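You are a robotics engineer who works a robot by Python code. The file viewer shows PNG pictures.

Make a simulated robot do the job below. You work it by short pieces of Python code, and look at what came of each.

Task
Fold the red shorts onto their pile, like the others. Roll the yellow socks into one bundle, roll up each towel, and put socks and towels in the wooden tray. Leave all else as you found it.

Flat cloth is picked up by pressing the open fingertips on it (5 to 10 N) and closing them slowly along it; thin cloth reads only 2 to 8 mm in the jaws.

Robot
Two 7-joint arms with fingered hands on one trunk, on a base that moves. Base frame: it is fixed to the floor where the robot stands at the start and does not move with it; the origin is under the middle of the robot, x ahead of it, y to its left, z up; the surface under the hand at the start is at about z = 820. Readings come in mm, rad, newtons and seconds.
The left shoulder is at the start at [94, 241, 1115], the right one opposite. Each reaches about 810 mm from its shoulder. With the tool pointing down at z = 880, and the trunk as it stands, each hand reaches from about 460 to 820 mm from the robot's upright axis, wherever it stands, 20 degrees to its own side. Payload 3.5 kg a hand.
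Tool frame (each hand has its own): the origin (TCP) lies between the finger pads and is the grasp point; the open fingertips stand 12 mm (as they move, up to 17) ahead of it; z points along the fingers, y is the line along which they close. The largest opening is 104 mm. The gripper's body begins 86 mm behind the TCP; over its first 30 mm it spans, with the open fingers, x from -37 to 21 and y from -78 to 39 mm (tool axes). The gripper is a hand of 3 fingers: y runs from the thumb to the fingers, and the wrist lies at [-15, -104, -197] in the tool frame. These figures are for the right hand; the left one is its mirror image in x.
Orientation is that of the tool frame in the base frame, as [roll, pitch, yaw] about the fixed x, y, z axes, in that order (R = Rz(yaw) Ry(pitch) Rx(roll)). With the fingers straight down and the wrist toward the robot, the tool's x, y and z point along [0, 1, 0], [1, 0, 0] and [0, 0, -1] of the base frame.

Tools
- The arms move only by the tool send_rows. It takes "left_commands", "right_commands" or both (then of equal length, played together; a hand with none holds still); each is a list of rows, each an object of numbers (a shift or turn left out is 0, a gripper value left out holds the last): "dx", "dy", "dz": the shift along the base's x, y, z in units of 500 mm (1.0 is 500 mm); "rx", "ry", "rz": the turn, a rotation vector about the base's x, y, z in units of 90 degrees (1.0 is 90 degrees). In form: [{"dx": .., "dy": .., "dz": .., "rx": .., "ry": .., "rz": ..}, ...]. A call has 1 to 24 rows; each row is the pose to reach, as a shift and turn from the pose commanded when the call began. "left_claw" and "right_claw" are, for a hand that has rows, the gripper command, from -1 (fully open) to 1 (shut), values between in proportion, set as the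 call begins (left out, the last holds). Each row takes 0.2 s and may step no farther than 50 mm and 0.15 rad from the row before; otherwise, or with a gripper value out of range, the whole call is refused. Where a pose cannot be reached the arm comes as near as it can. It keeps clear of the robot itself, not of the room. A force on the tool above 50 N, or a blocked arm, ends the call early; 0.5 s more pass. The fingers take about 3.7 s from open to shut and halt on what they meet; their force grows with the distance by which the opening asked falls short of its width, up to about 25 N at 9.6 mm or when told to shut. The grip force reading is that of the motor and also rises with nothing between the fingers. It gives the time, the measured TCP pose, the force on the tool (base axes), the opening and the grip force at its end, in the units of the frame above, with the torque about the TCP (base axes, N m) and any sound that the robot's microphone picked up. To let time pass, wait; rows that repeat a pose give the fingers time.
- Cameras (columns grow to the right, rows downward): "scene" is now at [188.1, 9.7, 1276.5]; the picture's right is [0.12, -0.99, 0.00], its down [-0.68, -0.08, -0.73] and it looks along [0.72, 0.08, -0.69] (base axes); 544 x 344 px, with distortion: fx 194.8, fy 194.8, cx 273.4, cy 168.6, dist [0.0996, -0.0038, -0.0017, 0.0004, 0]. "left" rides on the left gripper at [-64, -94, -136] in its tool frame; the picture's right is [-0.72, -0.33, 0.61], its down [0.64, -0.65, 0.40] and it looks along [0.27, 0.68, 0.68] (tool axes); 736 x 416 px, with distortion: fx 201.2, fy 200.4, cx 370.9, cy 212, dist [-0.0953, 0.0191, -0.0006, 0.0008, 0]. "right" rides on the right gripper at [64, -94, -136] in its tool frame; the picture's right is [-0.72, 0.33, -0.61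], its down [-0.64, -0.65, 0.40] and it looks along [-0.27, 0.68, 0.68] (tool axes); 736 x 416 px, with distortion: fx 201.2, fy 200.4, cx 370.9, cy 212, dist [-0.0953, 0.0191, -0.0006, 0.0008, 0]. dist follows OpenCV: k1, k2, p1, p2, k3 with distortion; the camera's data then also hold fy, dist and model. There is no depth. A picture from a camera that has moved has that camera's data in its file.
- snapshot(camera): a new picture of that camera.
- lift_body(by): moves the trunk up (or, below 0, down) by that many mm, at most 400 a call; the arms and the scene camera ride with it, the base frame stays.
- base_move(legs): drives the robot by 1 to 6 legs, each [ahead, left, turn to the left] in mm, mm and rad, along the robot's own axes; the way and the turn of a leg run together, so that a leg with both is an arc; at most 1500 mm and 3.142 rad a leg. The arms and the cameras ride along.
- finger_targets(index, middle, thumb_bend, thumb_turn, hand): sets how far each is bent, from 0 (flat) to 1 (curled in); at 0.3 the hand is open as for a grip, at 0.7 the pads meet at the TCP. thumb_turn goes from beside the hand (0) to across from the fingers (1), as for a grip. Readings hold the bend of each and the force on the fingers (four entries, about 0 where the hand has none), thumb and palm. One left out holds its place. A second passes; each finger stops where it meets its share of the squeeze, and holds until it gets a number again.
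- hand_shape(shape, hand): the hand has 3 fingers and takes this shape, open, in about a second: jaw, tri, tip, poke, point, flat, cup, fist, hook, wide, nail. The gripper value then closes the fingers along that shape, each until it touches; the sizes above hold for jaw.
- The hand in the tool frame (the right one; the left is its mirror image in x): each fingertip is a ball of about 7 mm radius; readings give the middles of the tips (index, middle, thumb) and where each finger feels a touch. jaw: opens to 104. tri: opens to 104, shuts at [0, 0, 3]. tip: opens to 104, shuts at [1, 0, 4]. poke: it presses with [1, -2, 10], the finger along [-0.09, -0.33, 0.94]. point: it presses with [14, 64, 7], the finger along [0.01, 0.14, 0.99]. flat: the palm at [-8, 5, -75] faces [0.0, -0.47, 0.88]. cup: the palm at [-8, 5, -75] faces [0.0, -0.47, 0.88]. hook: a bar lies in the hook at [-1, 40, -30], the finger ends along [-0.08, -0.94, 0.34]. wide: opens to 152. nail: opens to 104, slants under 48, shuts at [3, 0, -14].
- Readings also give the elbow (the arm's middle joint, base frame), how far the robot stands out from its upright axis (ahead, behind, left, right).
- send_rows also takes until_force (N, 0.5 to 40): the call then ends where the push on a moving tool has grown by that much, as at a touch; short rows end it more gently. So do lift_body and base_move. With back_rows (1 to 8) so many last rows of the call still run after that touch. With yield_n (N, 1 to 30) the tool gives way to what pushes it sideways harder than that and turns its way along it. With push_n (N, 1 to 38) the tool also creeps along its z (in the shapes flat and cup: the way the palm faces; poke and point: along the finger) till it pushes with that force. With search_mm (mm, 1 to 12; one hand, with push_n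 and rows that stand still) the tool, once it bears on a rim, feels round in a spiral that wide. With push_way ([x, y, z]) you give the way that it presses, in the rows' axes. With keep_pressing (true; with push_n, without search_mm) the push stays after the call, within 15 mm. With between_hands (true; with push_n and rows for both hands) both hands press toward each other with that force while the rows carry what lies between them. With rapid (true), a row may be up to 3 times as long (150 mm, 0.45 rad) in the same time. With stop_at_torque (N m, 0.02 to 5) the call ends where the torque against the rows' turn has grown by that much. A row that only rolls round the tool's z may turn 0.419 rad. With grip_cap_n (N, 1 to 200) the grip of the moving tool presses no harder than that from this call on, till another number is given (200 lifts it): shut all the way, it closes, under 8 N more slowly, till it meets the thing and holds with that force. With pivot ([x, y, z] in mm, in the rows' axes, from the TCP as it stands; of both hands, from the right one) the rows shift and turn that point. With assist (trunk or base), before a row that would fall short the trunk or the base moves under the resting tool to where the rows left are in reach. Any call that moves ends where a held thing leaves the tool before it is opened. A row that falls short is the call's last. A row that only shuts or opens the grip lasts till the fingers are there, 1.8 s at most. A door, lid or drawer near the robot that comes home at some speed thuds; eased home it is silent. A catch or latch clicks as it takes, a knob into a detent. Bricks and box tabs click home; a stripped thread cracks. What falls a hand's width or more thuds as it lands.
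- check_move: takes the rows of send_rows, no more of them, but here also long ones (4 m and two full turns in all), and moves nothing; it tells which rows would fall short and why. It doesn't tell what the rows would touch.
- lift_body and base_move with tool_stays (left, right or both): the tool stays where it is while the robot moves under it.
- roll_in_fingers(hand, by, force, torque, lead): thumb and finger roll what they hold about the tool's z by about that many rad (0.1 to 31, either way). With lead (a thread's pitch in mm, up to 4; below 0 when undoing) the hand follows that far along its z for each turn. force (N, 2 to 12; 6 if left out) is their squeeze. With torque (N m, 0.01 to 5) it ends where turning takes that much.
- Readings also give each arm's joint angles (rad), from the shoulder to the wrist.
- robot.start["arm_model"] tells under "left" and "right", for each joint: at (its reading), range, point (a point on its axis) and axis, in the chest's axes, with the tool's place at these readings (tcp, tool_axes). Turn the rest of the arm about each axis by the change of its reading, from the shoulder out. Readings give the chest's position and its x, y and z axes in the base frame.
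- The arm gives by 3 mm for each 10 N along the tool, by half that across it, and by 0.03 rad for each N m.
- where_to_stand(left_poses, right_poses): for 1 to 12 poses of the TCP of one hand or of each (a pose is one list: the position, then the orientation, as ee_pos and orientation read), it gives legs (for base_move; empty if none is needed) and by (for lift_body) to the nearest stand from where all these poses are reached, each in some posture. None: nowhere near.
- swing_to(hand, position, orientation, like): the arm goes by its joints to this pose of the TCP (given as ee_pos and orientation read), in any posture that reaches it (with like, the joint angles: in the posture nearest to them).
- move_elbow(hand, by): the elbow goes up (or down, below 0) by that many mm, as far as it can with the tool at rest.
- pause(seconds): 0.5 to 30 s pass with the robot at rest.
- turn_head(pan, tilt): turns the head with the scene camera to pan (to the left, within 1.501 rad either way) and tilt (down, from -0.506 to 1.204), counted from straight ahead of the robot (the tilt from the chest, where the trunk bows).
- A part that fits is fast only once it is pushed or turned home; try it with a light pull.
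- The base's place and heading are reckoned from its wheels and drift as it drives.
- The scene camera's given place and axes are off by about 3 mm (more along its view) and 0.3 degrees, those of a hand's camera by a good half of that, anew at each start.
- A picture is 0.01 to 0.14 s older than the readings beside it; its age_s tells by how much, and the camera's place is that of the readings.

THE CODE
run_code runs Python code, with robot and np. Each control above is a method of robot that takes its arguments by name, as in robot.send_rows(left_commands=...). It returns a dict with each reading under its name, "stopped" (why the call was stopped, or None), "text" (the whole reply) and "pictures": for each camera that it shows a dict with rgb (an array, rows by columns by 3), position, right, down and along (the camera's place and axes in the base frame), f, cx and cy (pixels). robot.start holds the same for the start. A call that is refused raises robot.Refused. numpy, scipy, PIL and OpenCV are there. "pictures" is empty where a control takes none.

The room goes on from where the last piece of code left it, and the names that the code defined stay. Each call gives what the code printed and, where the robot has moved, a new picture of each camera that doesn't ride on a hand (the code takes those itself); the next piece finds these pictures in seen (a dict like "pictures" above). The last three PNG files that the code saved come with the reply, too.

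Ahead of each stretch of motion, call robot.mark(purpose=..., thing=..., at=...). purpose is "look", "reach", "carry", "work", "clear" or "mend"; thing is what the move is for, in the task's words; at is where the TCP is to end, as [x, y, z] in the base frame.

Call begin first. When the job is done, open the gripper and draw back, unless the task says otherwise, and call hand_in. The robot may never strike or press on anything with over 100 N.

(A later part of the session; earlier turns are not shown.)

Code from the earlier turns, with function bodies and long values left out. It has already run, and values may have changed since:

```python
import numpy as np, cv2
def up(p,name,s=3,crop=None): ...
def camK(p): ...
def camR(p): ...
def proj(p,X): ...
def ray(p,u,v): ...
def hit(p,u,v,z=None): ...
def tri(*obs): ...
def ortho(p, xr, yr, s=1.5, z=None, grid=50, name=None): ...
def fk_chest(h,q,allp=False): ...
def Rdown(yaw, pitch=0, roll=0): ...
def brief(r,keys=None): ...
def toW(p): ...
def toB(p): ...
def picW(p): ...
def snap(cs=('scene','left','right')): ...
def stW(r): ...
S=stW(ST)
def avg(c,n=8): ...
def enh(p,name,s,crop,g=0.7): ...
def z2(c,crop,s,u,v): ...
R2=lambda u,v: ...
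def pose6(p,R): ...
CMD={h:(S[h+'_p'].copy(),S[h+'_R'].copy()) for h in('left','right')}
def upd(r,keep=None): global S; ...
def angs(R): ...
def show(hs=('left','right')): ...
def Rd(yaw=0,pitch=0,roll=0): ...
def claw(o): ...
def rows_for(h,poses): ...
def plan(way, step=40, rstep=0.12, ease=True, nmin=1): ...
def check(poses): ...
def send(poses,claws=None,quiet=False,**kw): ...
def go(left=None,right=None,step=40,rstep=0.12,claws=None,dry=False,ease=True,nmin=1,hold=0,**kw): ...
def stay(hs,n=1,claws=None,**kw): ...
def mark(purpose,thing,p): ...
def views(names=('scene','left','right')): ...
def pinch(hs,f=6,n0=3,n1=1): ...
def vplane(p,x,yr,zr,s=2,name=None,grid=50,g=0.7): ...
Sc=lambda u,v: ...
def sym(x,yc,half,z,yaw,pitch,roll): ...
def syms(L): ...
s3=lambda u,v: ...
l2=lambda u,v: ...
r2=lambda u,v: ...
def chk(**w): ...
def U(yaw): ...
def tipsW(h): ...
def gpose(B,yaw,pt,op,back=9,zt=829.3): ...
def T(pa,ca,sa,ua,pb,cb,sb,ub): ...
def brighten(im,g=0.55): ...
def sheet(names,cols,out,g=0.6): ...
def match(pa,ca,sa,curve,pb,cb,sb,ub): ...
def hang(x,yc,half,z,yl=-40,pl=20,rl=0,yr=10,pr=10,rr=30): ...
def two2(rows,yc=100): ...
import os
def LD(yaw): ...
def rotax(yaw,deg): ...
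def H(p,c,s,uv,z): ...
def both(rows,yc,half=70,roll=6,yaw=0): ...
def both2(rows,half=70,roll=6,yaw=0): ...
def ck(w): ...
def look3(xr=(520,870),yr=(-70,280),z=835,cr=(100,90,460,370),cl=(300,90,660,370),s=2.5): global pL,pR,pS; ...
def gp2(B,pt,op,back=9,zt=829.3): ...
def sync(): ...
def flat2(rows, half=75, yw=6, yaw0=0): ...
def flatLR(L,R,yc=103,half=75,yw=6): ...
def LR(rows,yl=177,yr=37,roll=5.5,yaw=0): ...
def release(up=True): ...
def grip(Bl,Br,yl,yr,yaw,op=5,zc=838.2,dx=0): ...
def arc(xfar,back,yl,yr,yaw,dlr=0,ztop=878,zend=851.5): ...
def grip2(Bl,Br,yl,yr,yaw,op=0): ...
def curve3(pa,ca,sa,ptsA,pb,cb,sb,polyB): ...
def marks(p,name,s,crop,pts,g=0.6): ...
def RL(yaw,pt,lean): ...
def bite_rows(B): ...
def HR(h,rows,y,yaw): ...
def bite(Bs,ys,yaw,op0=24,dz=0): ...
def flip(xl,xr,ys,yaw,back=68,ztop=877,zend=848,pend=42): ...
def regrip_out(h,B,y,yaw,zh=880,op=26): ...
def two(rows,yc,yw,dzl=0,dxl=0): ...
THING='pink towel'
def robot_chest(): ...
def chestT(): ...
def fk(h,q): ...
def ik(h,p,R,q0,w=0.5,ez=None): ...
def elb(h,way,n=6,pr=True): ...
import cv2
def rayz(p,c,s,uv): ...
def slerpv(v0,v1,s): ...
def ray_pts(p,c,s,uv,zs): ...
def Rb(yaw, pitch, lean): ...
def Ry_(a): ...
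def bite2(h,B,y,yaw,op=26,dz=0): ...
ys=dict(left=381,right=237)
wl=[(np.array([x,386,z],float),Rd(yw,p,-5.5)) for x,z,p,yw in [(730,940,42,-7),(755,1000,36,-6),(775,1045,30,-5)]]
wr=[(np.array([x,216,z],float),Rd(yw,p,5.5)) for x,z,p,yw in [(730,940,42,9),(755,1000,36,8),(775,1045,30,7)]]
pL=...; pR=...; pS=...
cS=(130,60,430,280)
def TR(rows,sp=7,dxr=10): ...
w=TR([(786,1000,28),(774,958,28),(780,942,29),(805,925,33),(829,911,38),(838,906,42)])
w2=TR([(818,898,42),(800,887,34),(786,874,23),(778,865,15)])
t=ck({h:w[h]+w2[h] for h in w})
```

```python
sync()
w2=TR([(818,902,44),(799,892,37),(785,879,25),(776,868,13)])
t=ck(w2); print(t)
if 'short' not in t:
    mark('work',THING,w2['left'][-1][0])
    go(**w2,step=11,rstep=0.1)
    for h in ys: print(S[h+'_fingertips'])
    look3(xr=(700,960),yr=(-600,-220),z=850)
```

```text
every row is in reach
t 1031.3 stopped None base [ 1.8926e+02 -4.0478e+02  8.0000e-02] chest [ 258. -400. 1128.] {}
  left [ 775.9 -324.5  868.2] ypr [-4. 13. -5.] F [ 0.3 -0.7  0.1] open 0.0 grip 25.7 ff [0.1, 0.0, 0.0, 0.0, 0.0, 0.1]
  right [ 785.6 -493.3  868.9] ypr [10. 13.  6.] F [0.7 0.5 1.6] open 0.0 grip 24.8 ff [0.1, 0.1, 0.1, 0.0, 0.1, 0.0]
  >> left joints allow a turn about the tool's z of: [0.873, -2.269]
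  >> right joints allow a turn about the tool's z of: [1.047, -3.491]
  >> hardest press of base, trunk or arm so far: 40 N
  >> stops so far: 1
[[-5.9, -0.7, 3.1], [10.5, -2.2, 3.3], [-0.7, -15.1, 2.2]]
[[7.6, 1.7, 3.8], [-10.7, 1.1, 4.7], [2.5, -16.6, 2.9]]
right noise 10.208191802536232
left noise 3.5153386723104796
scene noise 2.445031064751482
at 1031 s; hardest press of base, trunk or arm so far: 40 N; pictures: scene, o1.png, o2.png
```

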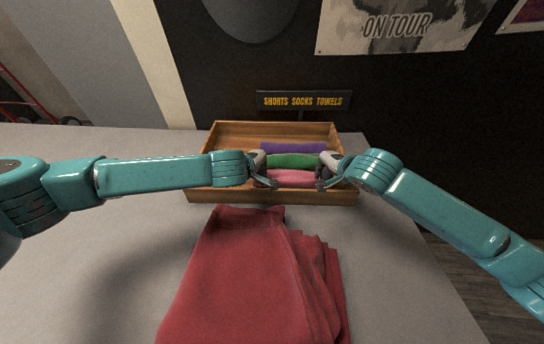

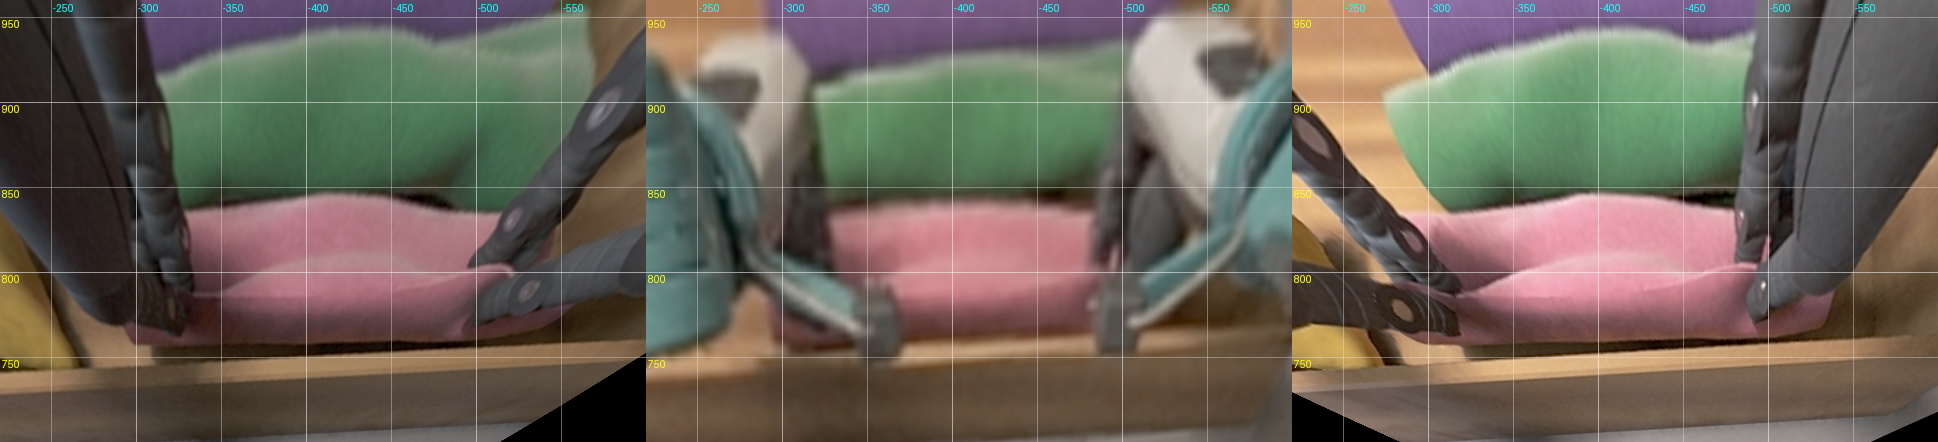

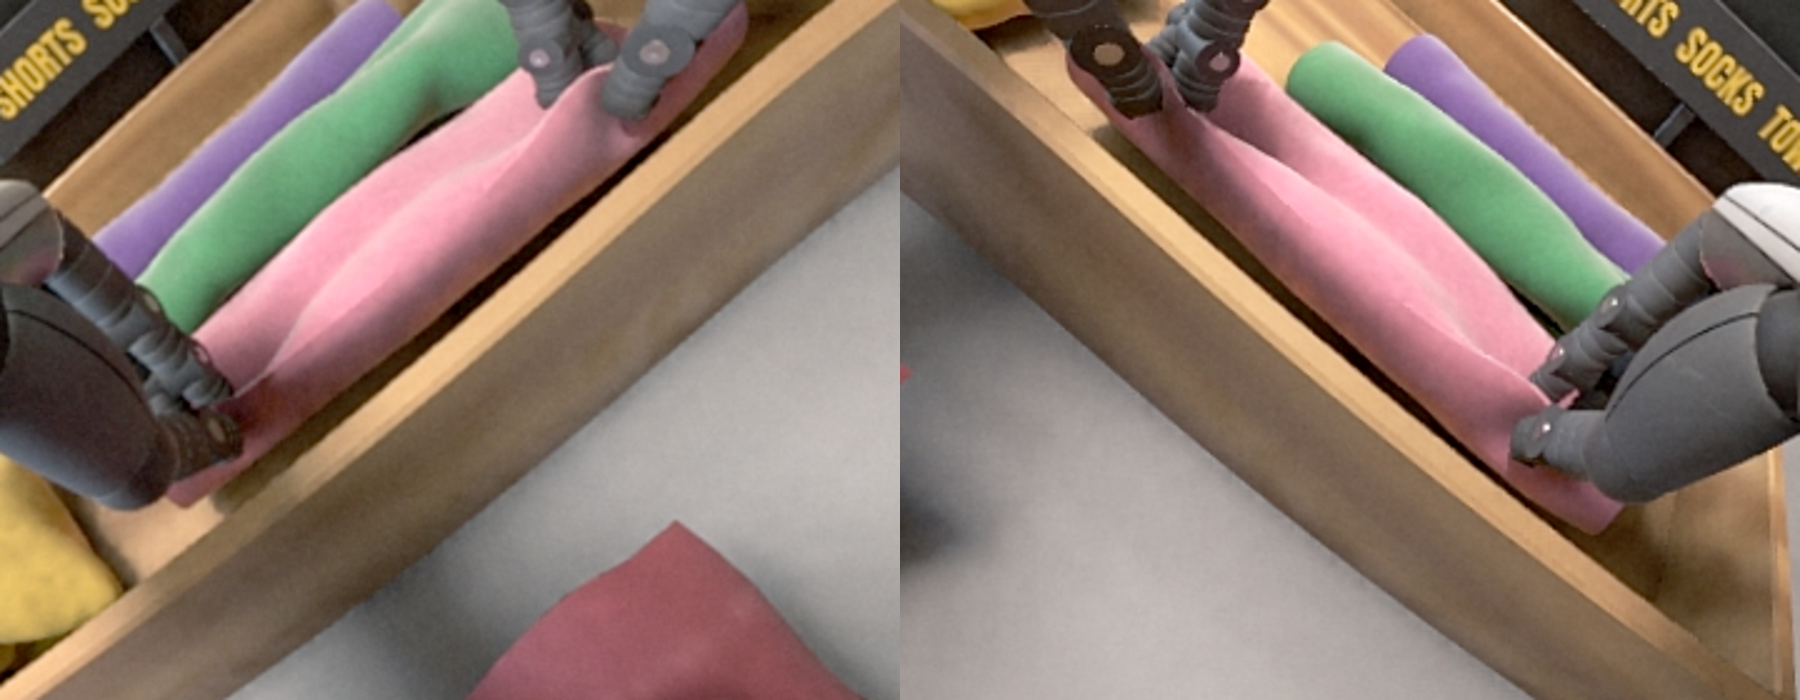

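```python
sync()
L,R=CMD['left'],CMD['right']
w1=dict(left=[(L[0]+[0,0,2],L[1])],right=[(R[0]+[0,0,2],R[1])])
w2={h:[(CMD[h][0]+[-5,0,14],CMD[h][1]),(CMD[h][0]+[-14,0,34],CMD[h][1]),(CMD[h][0]+[-30,s*15,85],Rd(3.4-s*7,8,-s*5.5)),(CMD[h][0]+[-55,s*45,150],Rd(3.4-s*7,0,-s*5.5))] for h,s in(('left',1),('right',-1))}
t=ck({h:w1[h]+w2[h] for h in w1}); print(t)
if 'short' not in t:
    mark('clear',THING,w2['left'][-1][0])
    go(**w1,claws={'left':24,'right':24},hold=2,quiet=True)
    print({h:(S[h+'_opening'],S[h+'_F'].round(1)) for h in ys})
    go(**{h:w2[h][:2] for h in w2},step=12,quiet=True,ease=False)
    go(**{h:w2[h][2:] for h in w2},step=30,claws={'left':45,'right':45})
    pS=avg('scene',5); pL=avg('left',3); pR=avg('right',3)
    enh(pS,'a.png',6,(175,105,375,220)); enh(pL,'b.png',2,(0,0,736,416)); enh(pR,'c.png',2,(0,0,736,416))
```

```text
every row is in reach
{'left': (24.0, array([ 0.3, -0.5, -0.1])), 'right': (25.3, array([0.6, 0.1, 0.5]))}
t 1035.1 stopped None base [ 1.8926e+02 -4.0478e+02  8.0000e-02] chest [ 258. -400. 1128.] {}
  left [ 721.2 -279.3 1018. ] ypr [-4. -0. -5.] F [ 1.1 -0.7  0.2] open 44.4 grip 0.0 ff [0.1, 0.0, 0.1, 0.1, 0.0, 0.0]
  right [ 731.1 -539.  1018.1] ypr [10. -0.  5.] F [-0.1  0.4  0.2] open 43.8 grip 0.0 ff [0.0, 0.1, 0.1, 0.0, 0.1, 0.0]
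  >> left joints allow a turn about the tool's z of: [2.443, -2.269]
  >> right joints allow a turn about the tool's z of: [2.618, -3.316]
  >> hardest press of base, trunk or arm so far: 40 N
  >> stops so far: 1
scene noise 2.433812841997264
left noise 1.8373114374303232
right noise 7.976810723244147
at 1035 s; hardest press of base, trunk or arm so far: 40 N; pictures: scene, a.png, b.png, c.png
```

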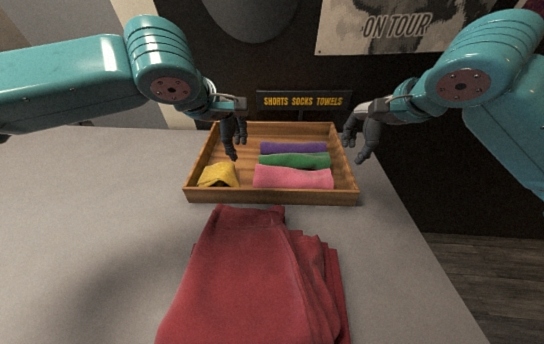

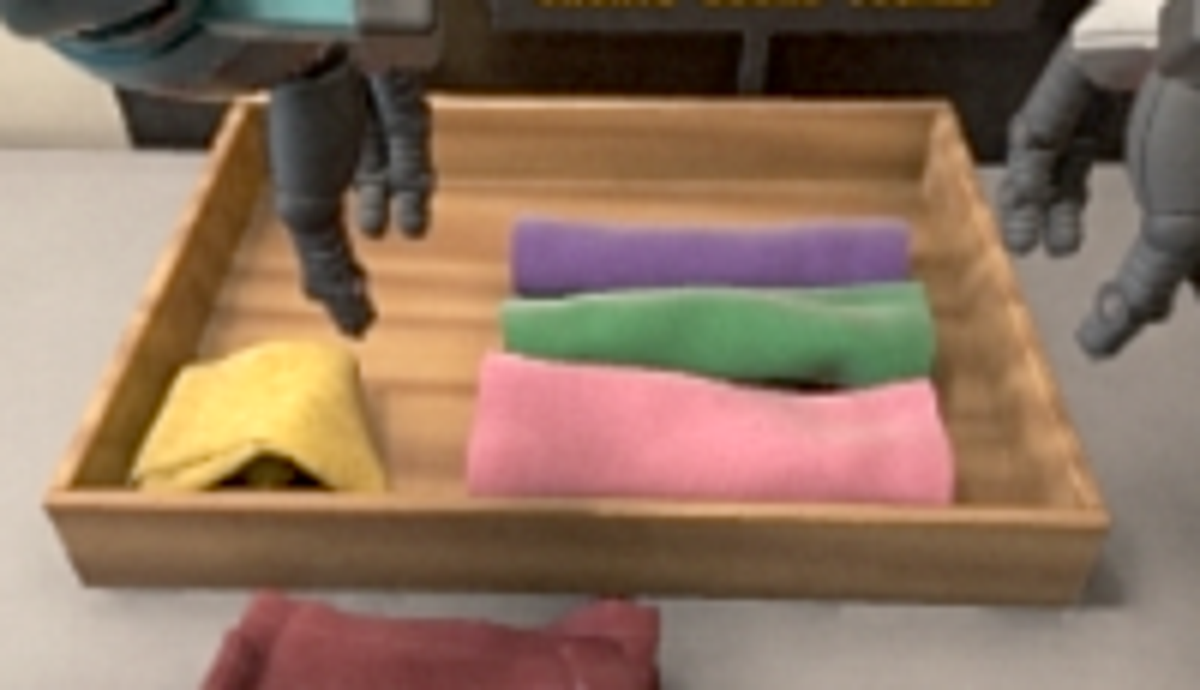

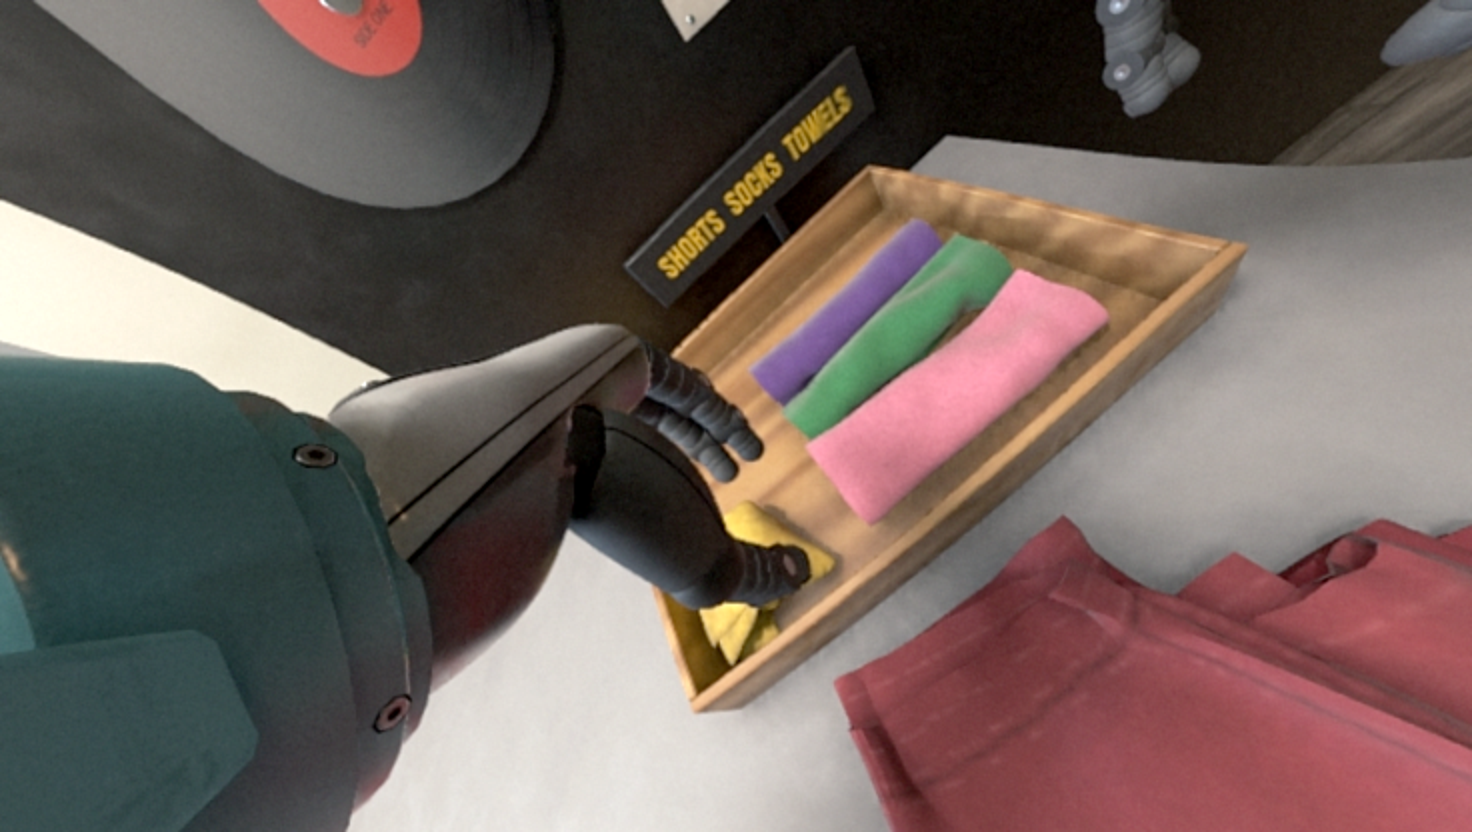

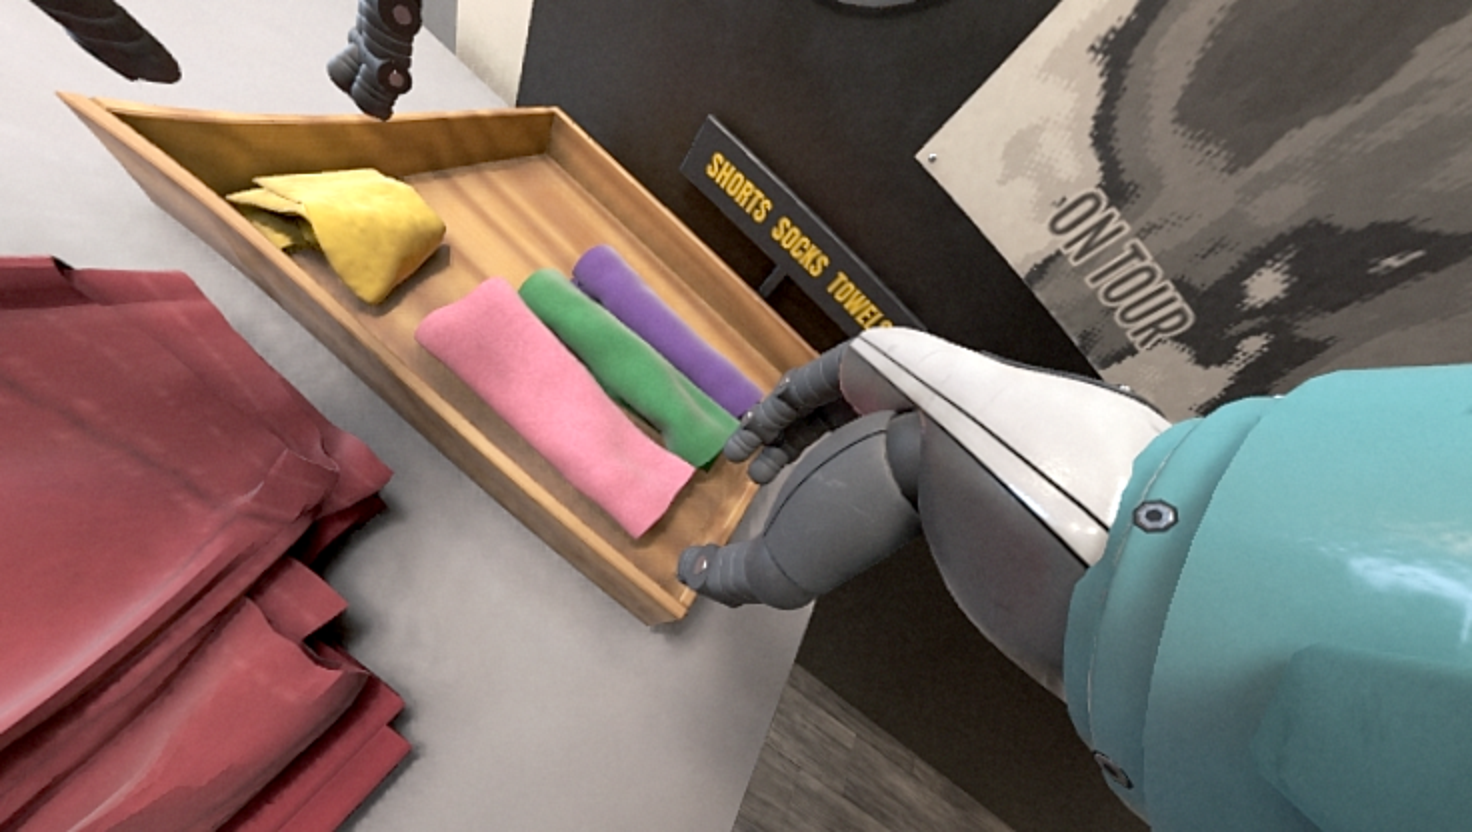

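```python
ortho(pL,(690,1040),(-620,-90),2.0,z=852,grid=50,name='c.png'); ortho(pR,(690,1040),(-620,-90),2.0,z=852,grid=50,name='d.png')
sheet(['c.png','d.png'],2,'t2.png',g=0.8)
enh(pR,'t1.png',7,(100,60,260,190),0.6)
ortho(pS,(380,760),(-620,-120),2.0,z=870,grid=50,name='t3.png')
for n in 'cd': os.remove(n+'.png')
Z=(0,0)
print('pink near-left',T(pL,Z,2,(870,522),pR,Z,2,(416,335)),'far-left',T(pL,Z,2,(808,443),pR,Z,2,(497,277)))
print('pink near-right',T(pL,Z,2,(1109,318),pR,Z,2,(638,538)),'far-right',T(pL,Z,2,(1020,268),pR,Z,2,(695,468)))
```

```text
pink near-left (array([ 756.9, -299.8,  847.7]), [0.2, 0.2]) far-left (array([ 826. , -301.6,  885.6]), [1.9, 1.9])
pink near-right (array([ 763.4, -535.1,  853.9]), [1.0, 1.0]) far-right (array([ 837.7, -530.3,  872.4]), [0.7, 0.7])
at 1035 s; hardest press of base, trunk or arm so far: 40 N; pictures: t1.png, t3.png
```

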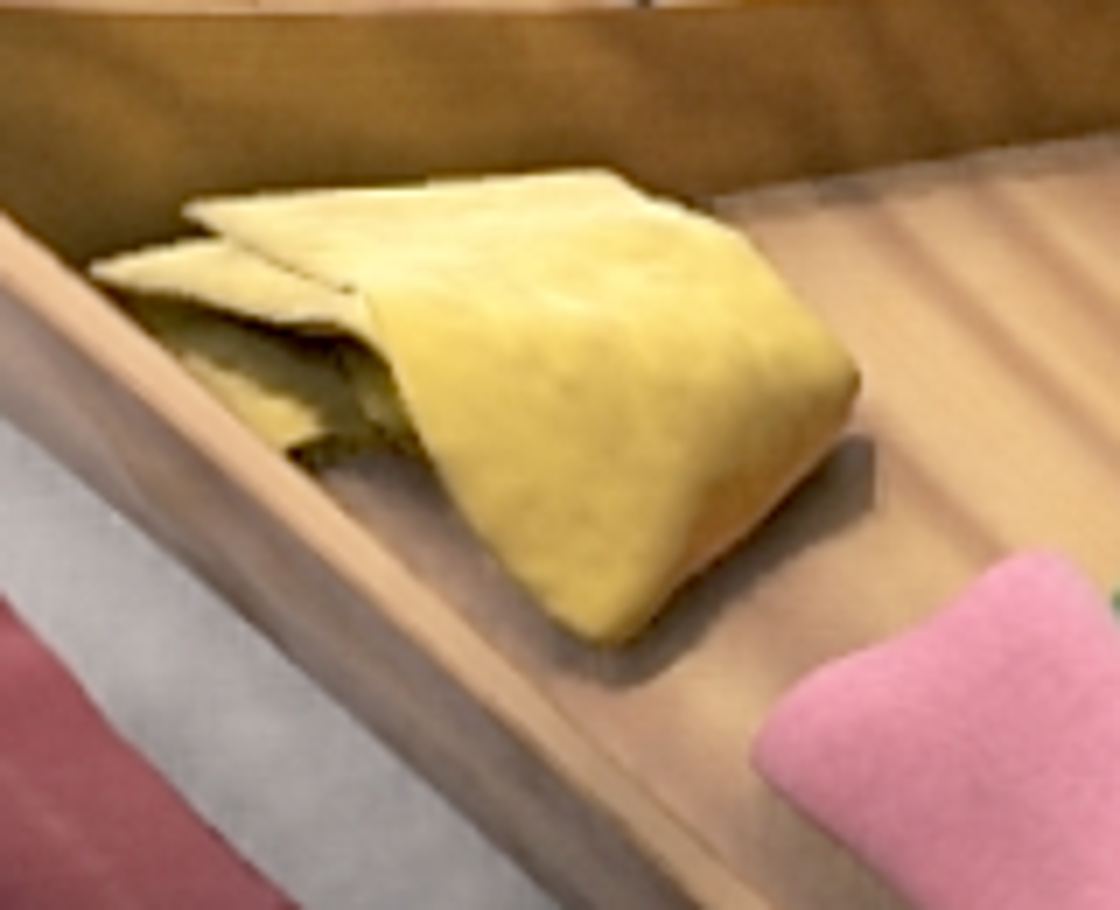

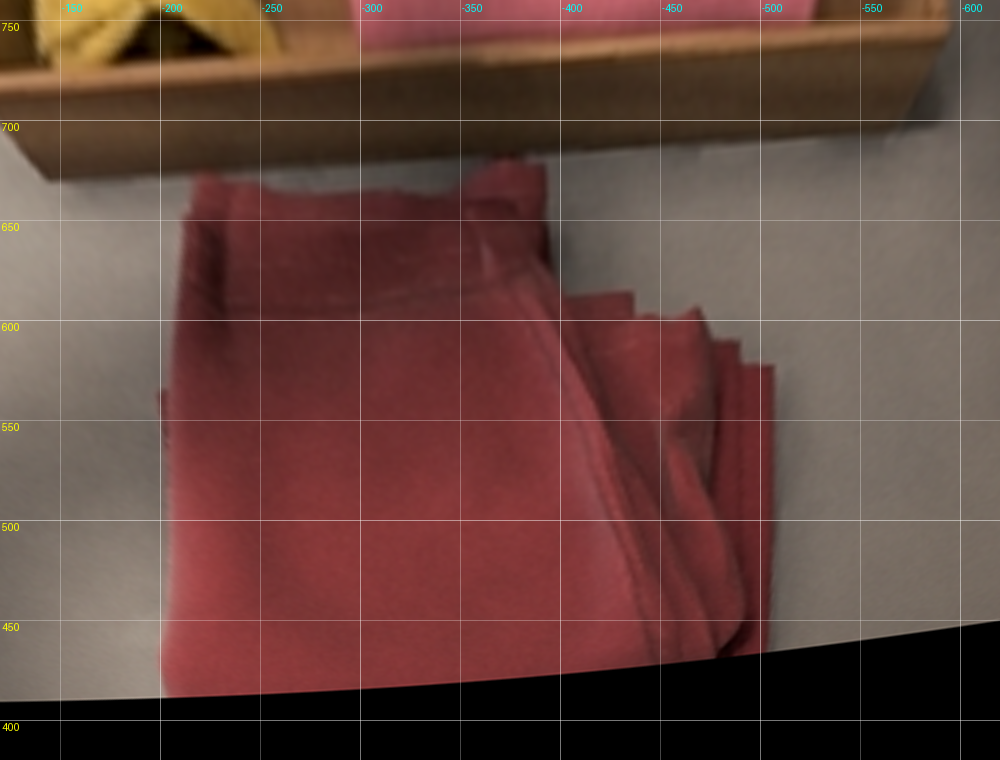

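View /workdir/runs/start0/t2.png

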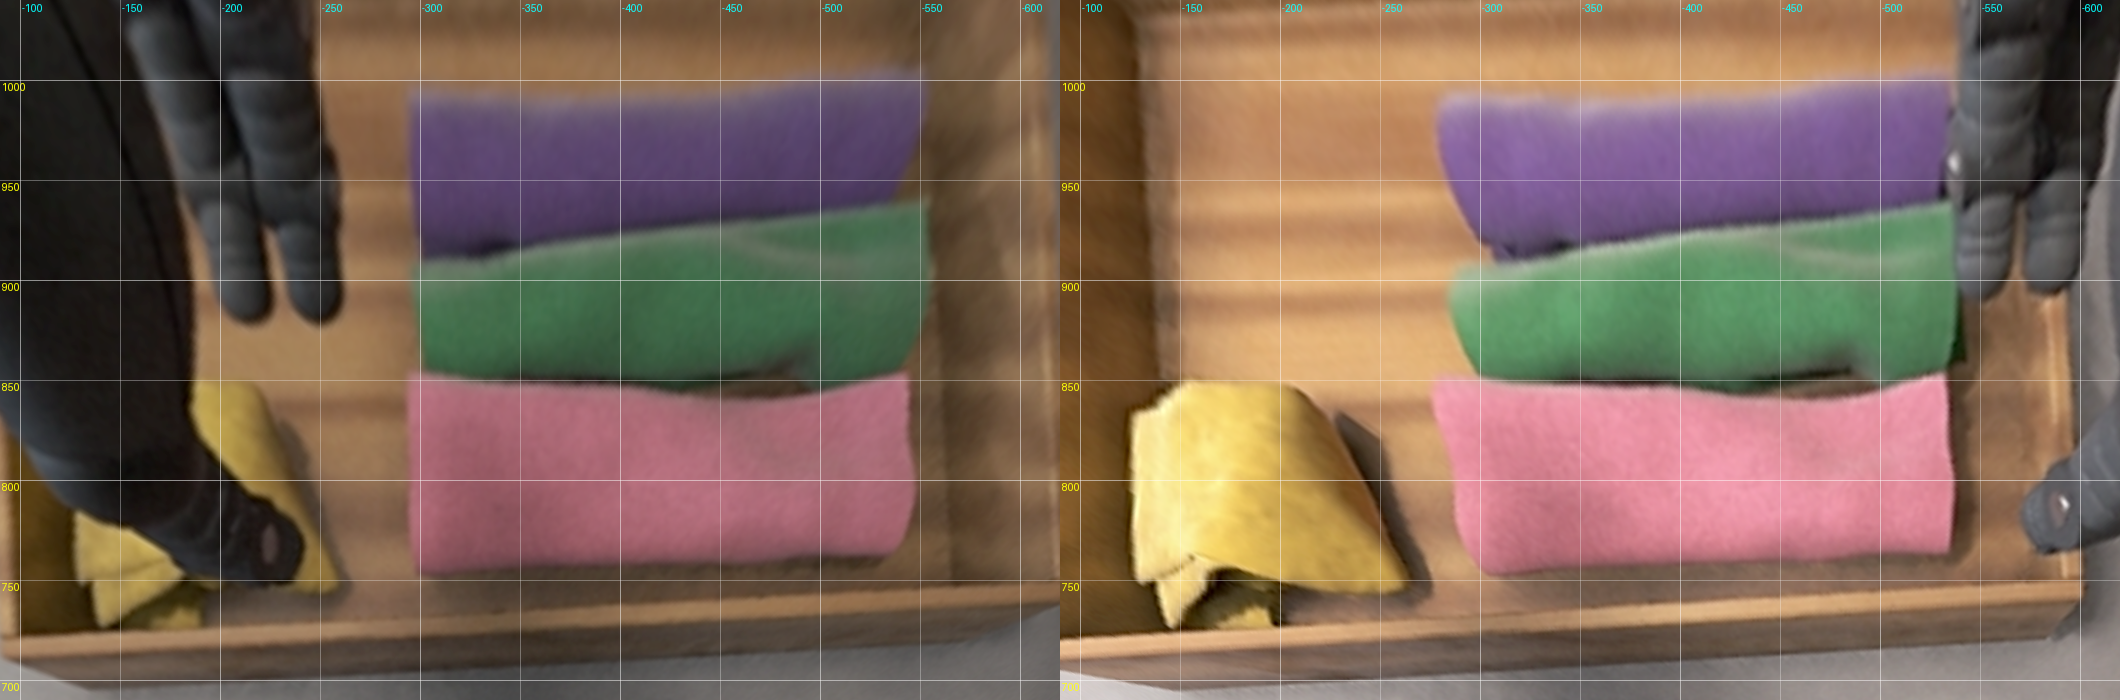

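```python
import glob,time,linecache
fs=sorted(glob.glob('*.png'),key=os.path.getmtime)
print([(f,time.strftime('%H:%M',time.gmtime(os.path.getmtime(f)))) for f in fs])
ks=[k for k in linecache.cache if k.startswith('code')]
ks.sort(key=lambda k:int(k[4:]) if k[4:].isdigit() else 0)
sk=[k for k in ks if 'sock' in ''.join(linecache.cache[k][2]).lower()]
print(len(ks),sk)
```

```text
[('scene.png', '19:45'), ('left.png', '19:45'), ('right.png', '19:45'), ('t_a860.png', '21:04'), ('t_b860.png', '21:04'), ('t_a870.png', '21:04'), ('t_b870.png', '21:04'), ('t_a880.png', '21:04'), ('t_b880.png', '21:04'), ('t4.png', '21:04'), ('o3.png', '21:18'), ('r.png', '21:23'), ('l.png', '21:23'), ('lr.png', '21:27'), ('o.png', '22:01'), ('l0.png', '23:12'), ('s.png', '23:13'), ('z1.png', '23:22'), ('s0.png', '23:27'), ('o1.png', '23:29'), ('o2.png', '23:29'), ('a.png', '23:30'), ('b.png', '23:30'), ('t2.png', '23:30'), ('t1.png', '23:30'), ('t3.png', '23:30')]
346 ['code59', 'code60', 'code61', 'code65', 'code67', 'code70', 'code71', 'code73', 'code75', 'code76', 'code77', 'code79', 'code81', 'code82', 'code85', 'code86', 'code87', 'code89', 'code90', 'code91', 'code92', 'code93', 'code95', 'code96', 'code98', 'code99', 'code100', 'code101', 'code114', 'code116', 'code117', 'code345']
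at 1035 s; hardest press of base, trunk or arm so far: 40 N; pictures: none, as the robot has not moved
```

View /workdir/runs/start0/scene.png

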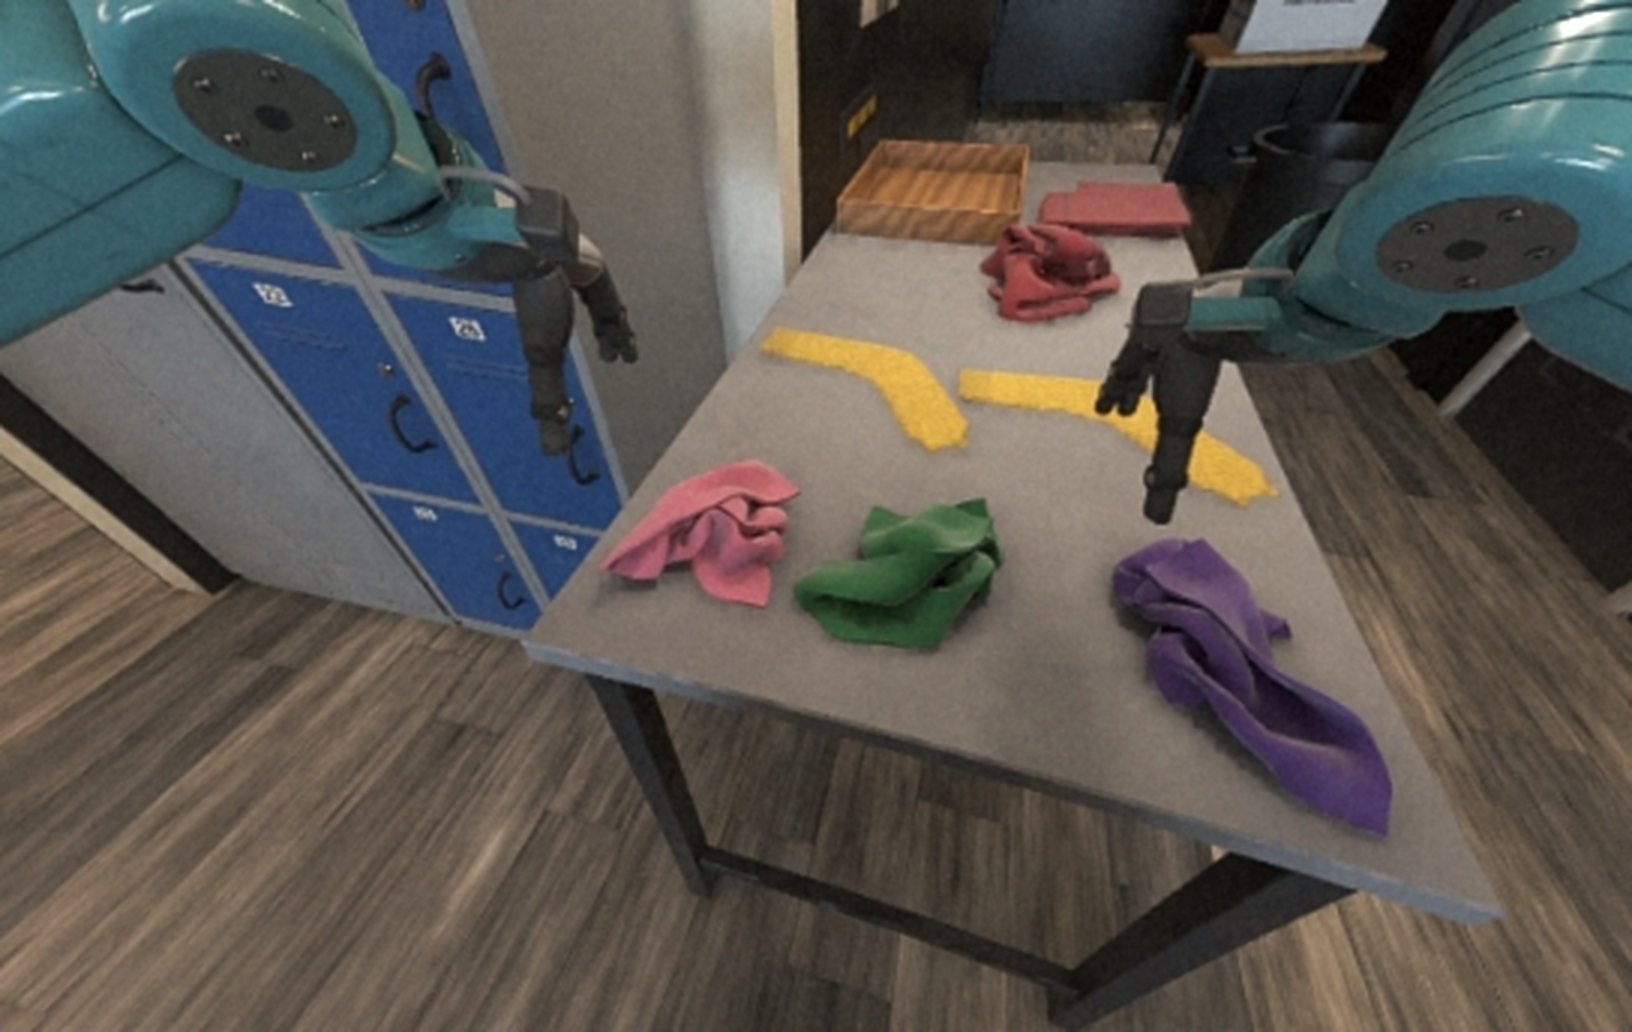

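```python
p0=pR
r=robot.pause(seconds=3); upd(r); show()
pS=avg('scene',5); pR=avg('right',3)
d=np.abs(cv2.GaussianBlur(pR['rgb'].astype(np.float32),(0,0),2)-cv2.GaussianBlur(p0['rgb'].astype(np.float32),(0,0),2))[60:280,100:390].max()
print('max change',d)
enh(pS,'a.png',3.5,(120,90,420,344)); enh(pR,'b.png',3.5,(20,40,420,330))
```

```text
t 1038.1 stopped None base [ 1.8926e+02 -4.0478e+02  8.0000e-02] chest [ 258. -400. 1128.] {}
  left [ 721.2 -279.7 1017.9] ypr [-4. -0. -5.] F [ 0.9 -1.2  0. ] open 44.4 grip 0.1 ff [0.1, 0.0, 0.0, 0.0, 0.0, 0.0]
  right [ 731.  -538.9 1018.1] ypr [10. -0.  5.] F [0.3 0.5 0.3] open 43.8 grip 0.2 ff [0.0, 0.0, 0.0, 0.0, 0.0, 0.1]
  >> hardest press of base, trunk or arm so far: 40 N
  >> stops so far: 1
scene noise 2.441374187756498
right noise 6.264487310130992
max change 15.5433655
at 1038 s; hardest press of base, trunk or arm so far: 40 N; pictures: scene, a.png, b.png
```

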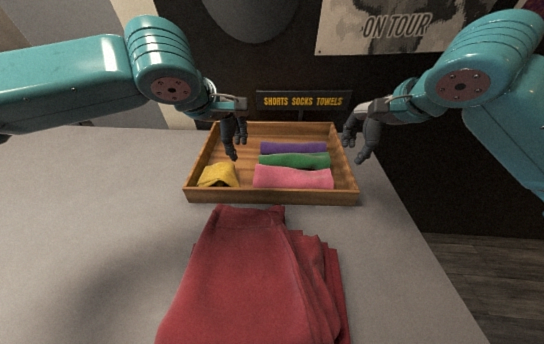

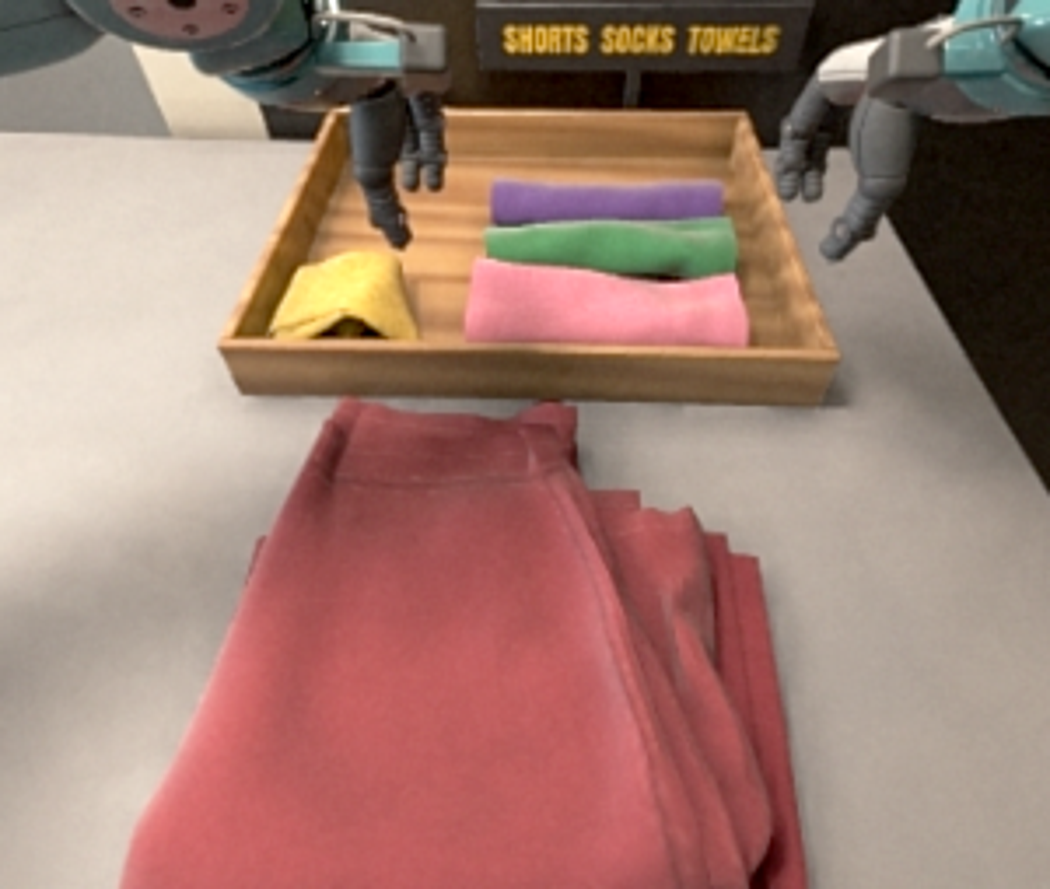

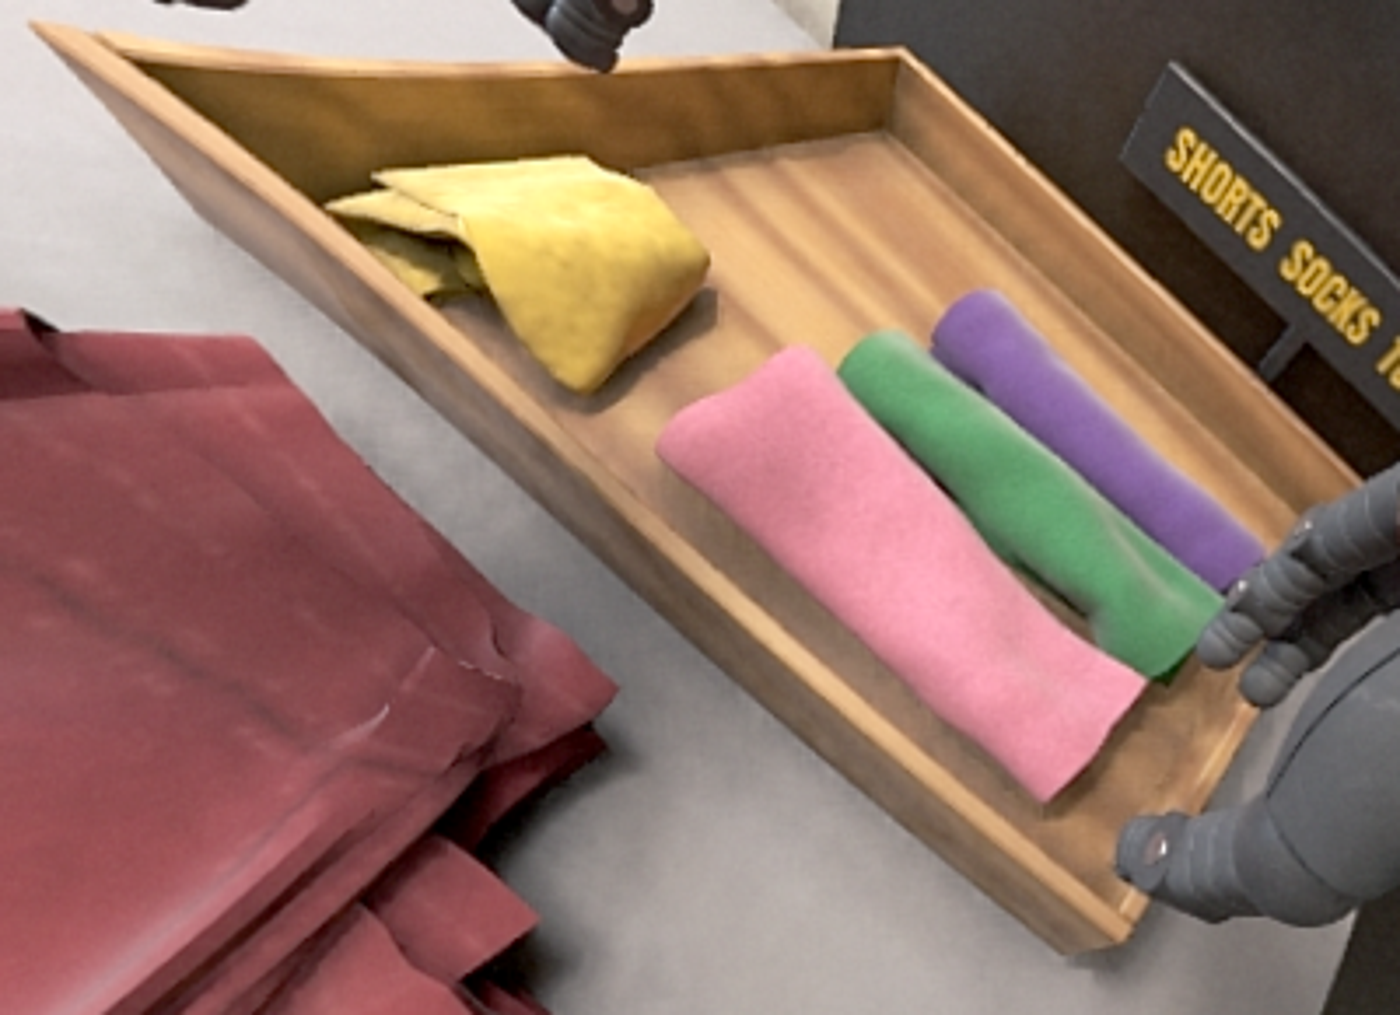

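Request:
hand_in()

```text
Handed in.
```

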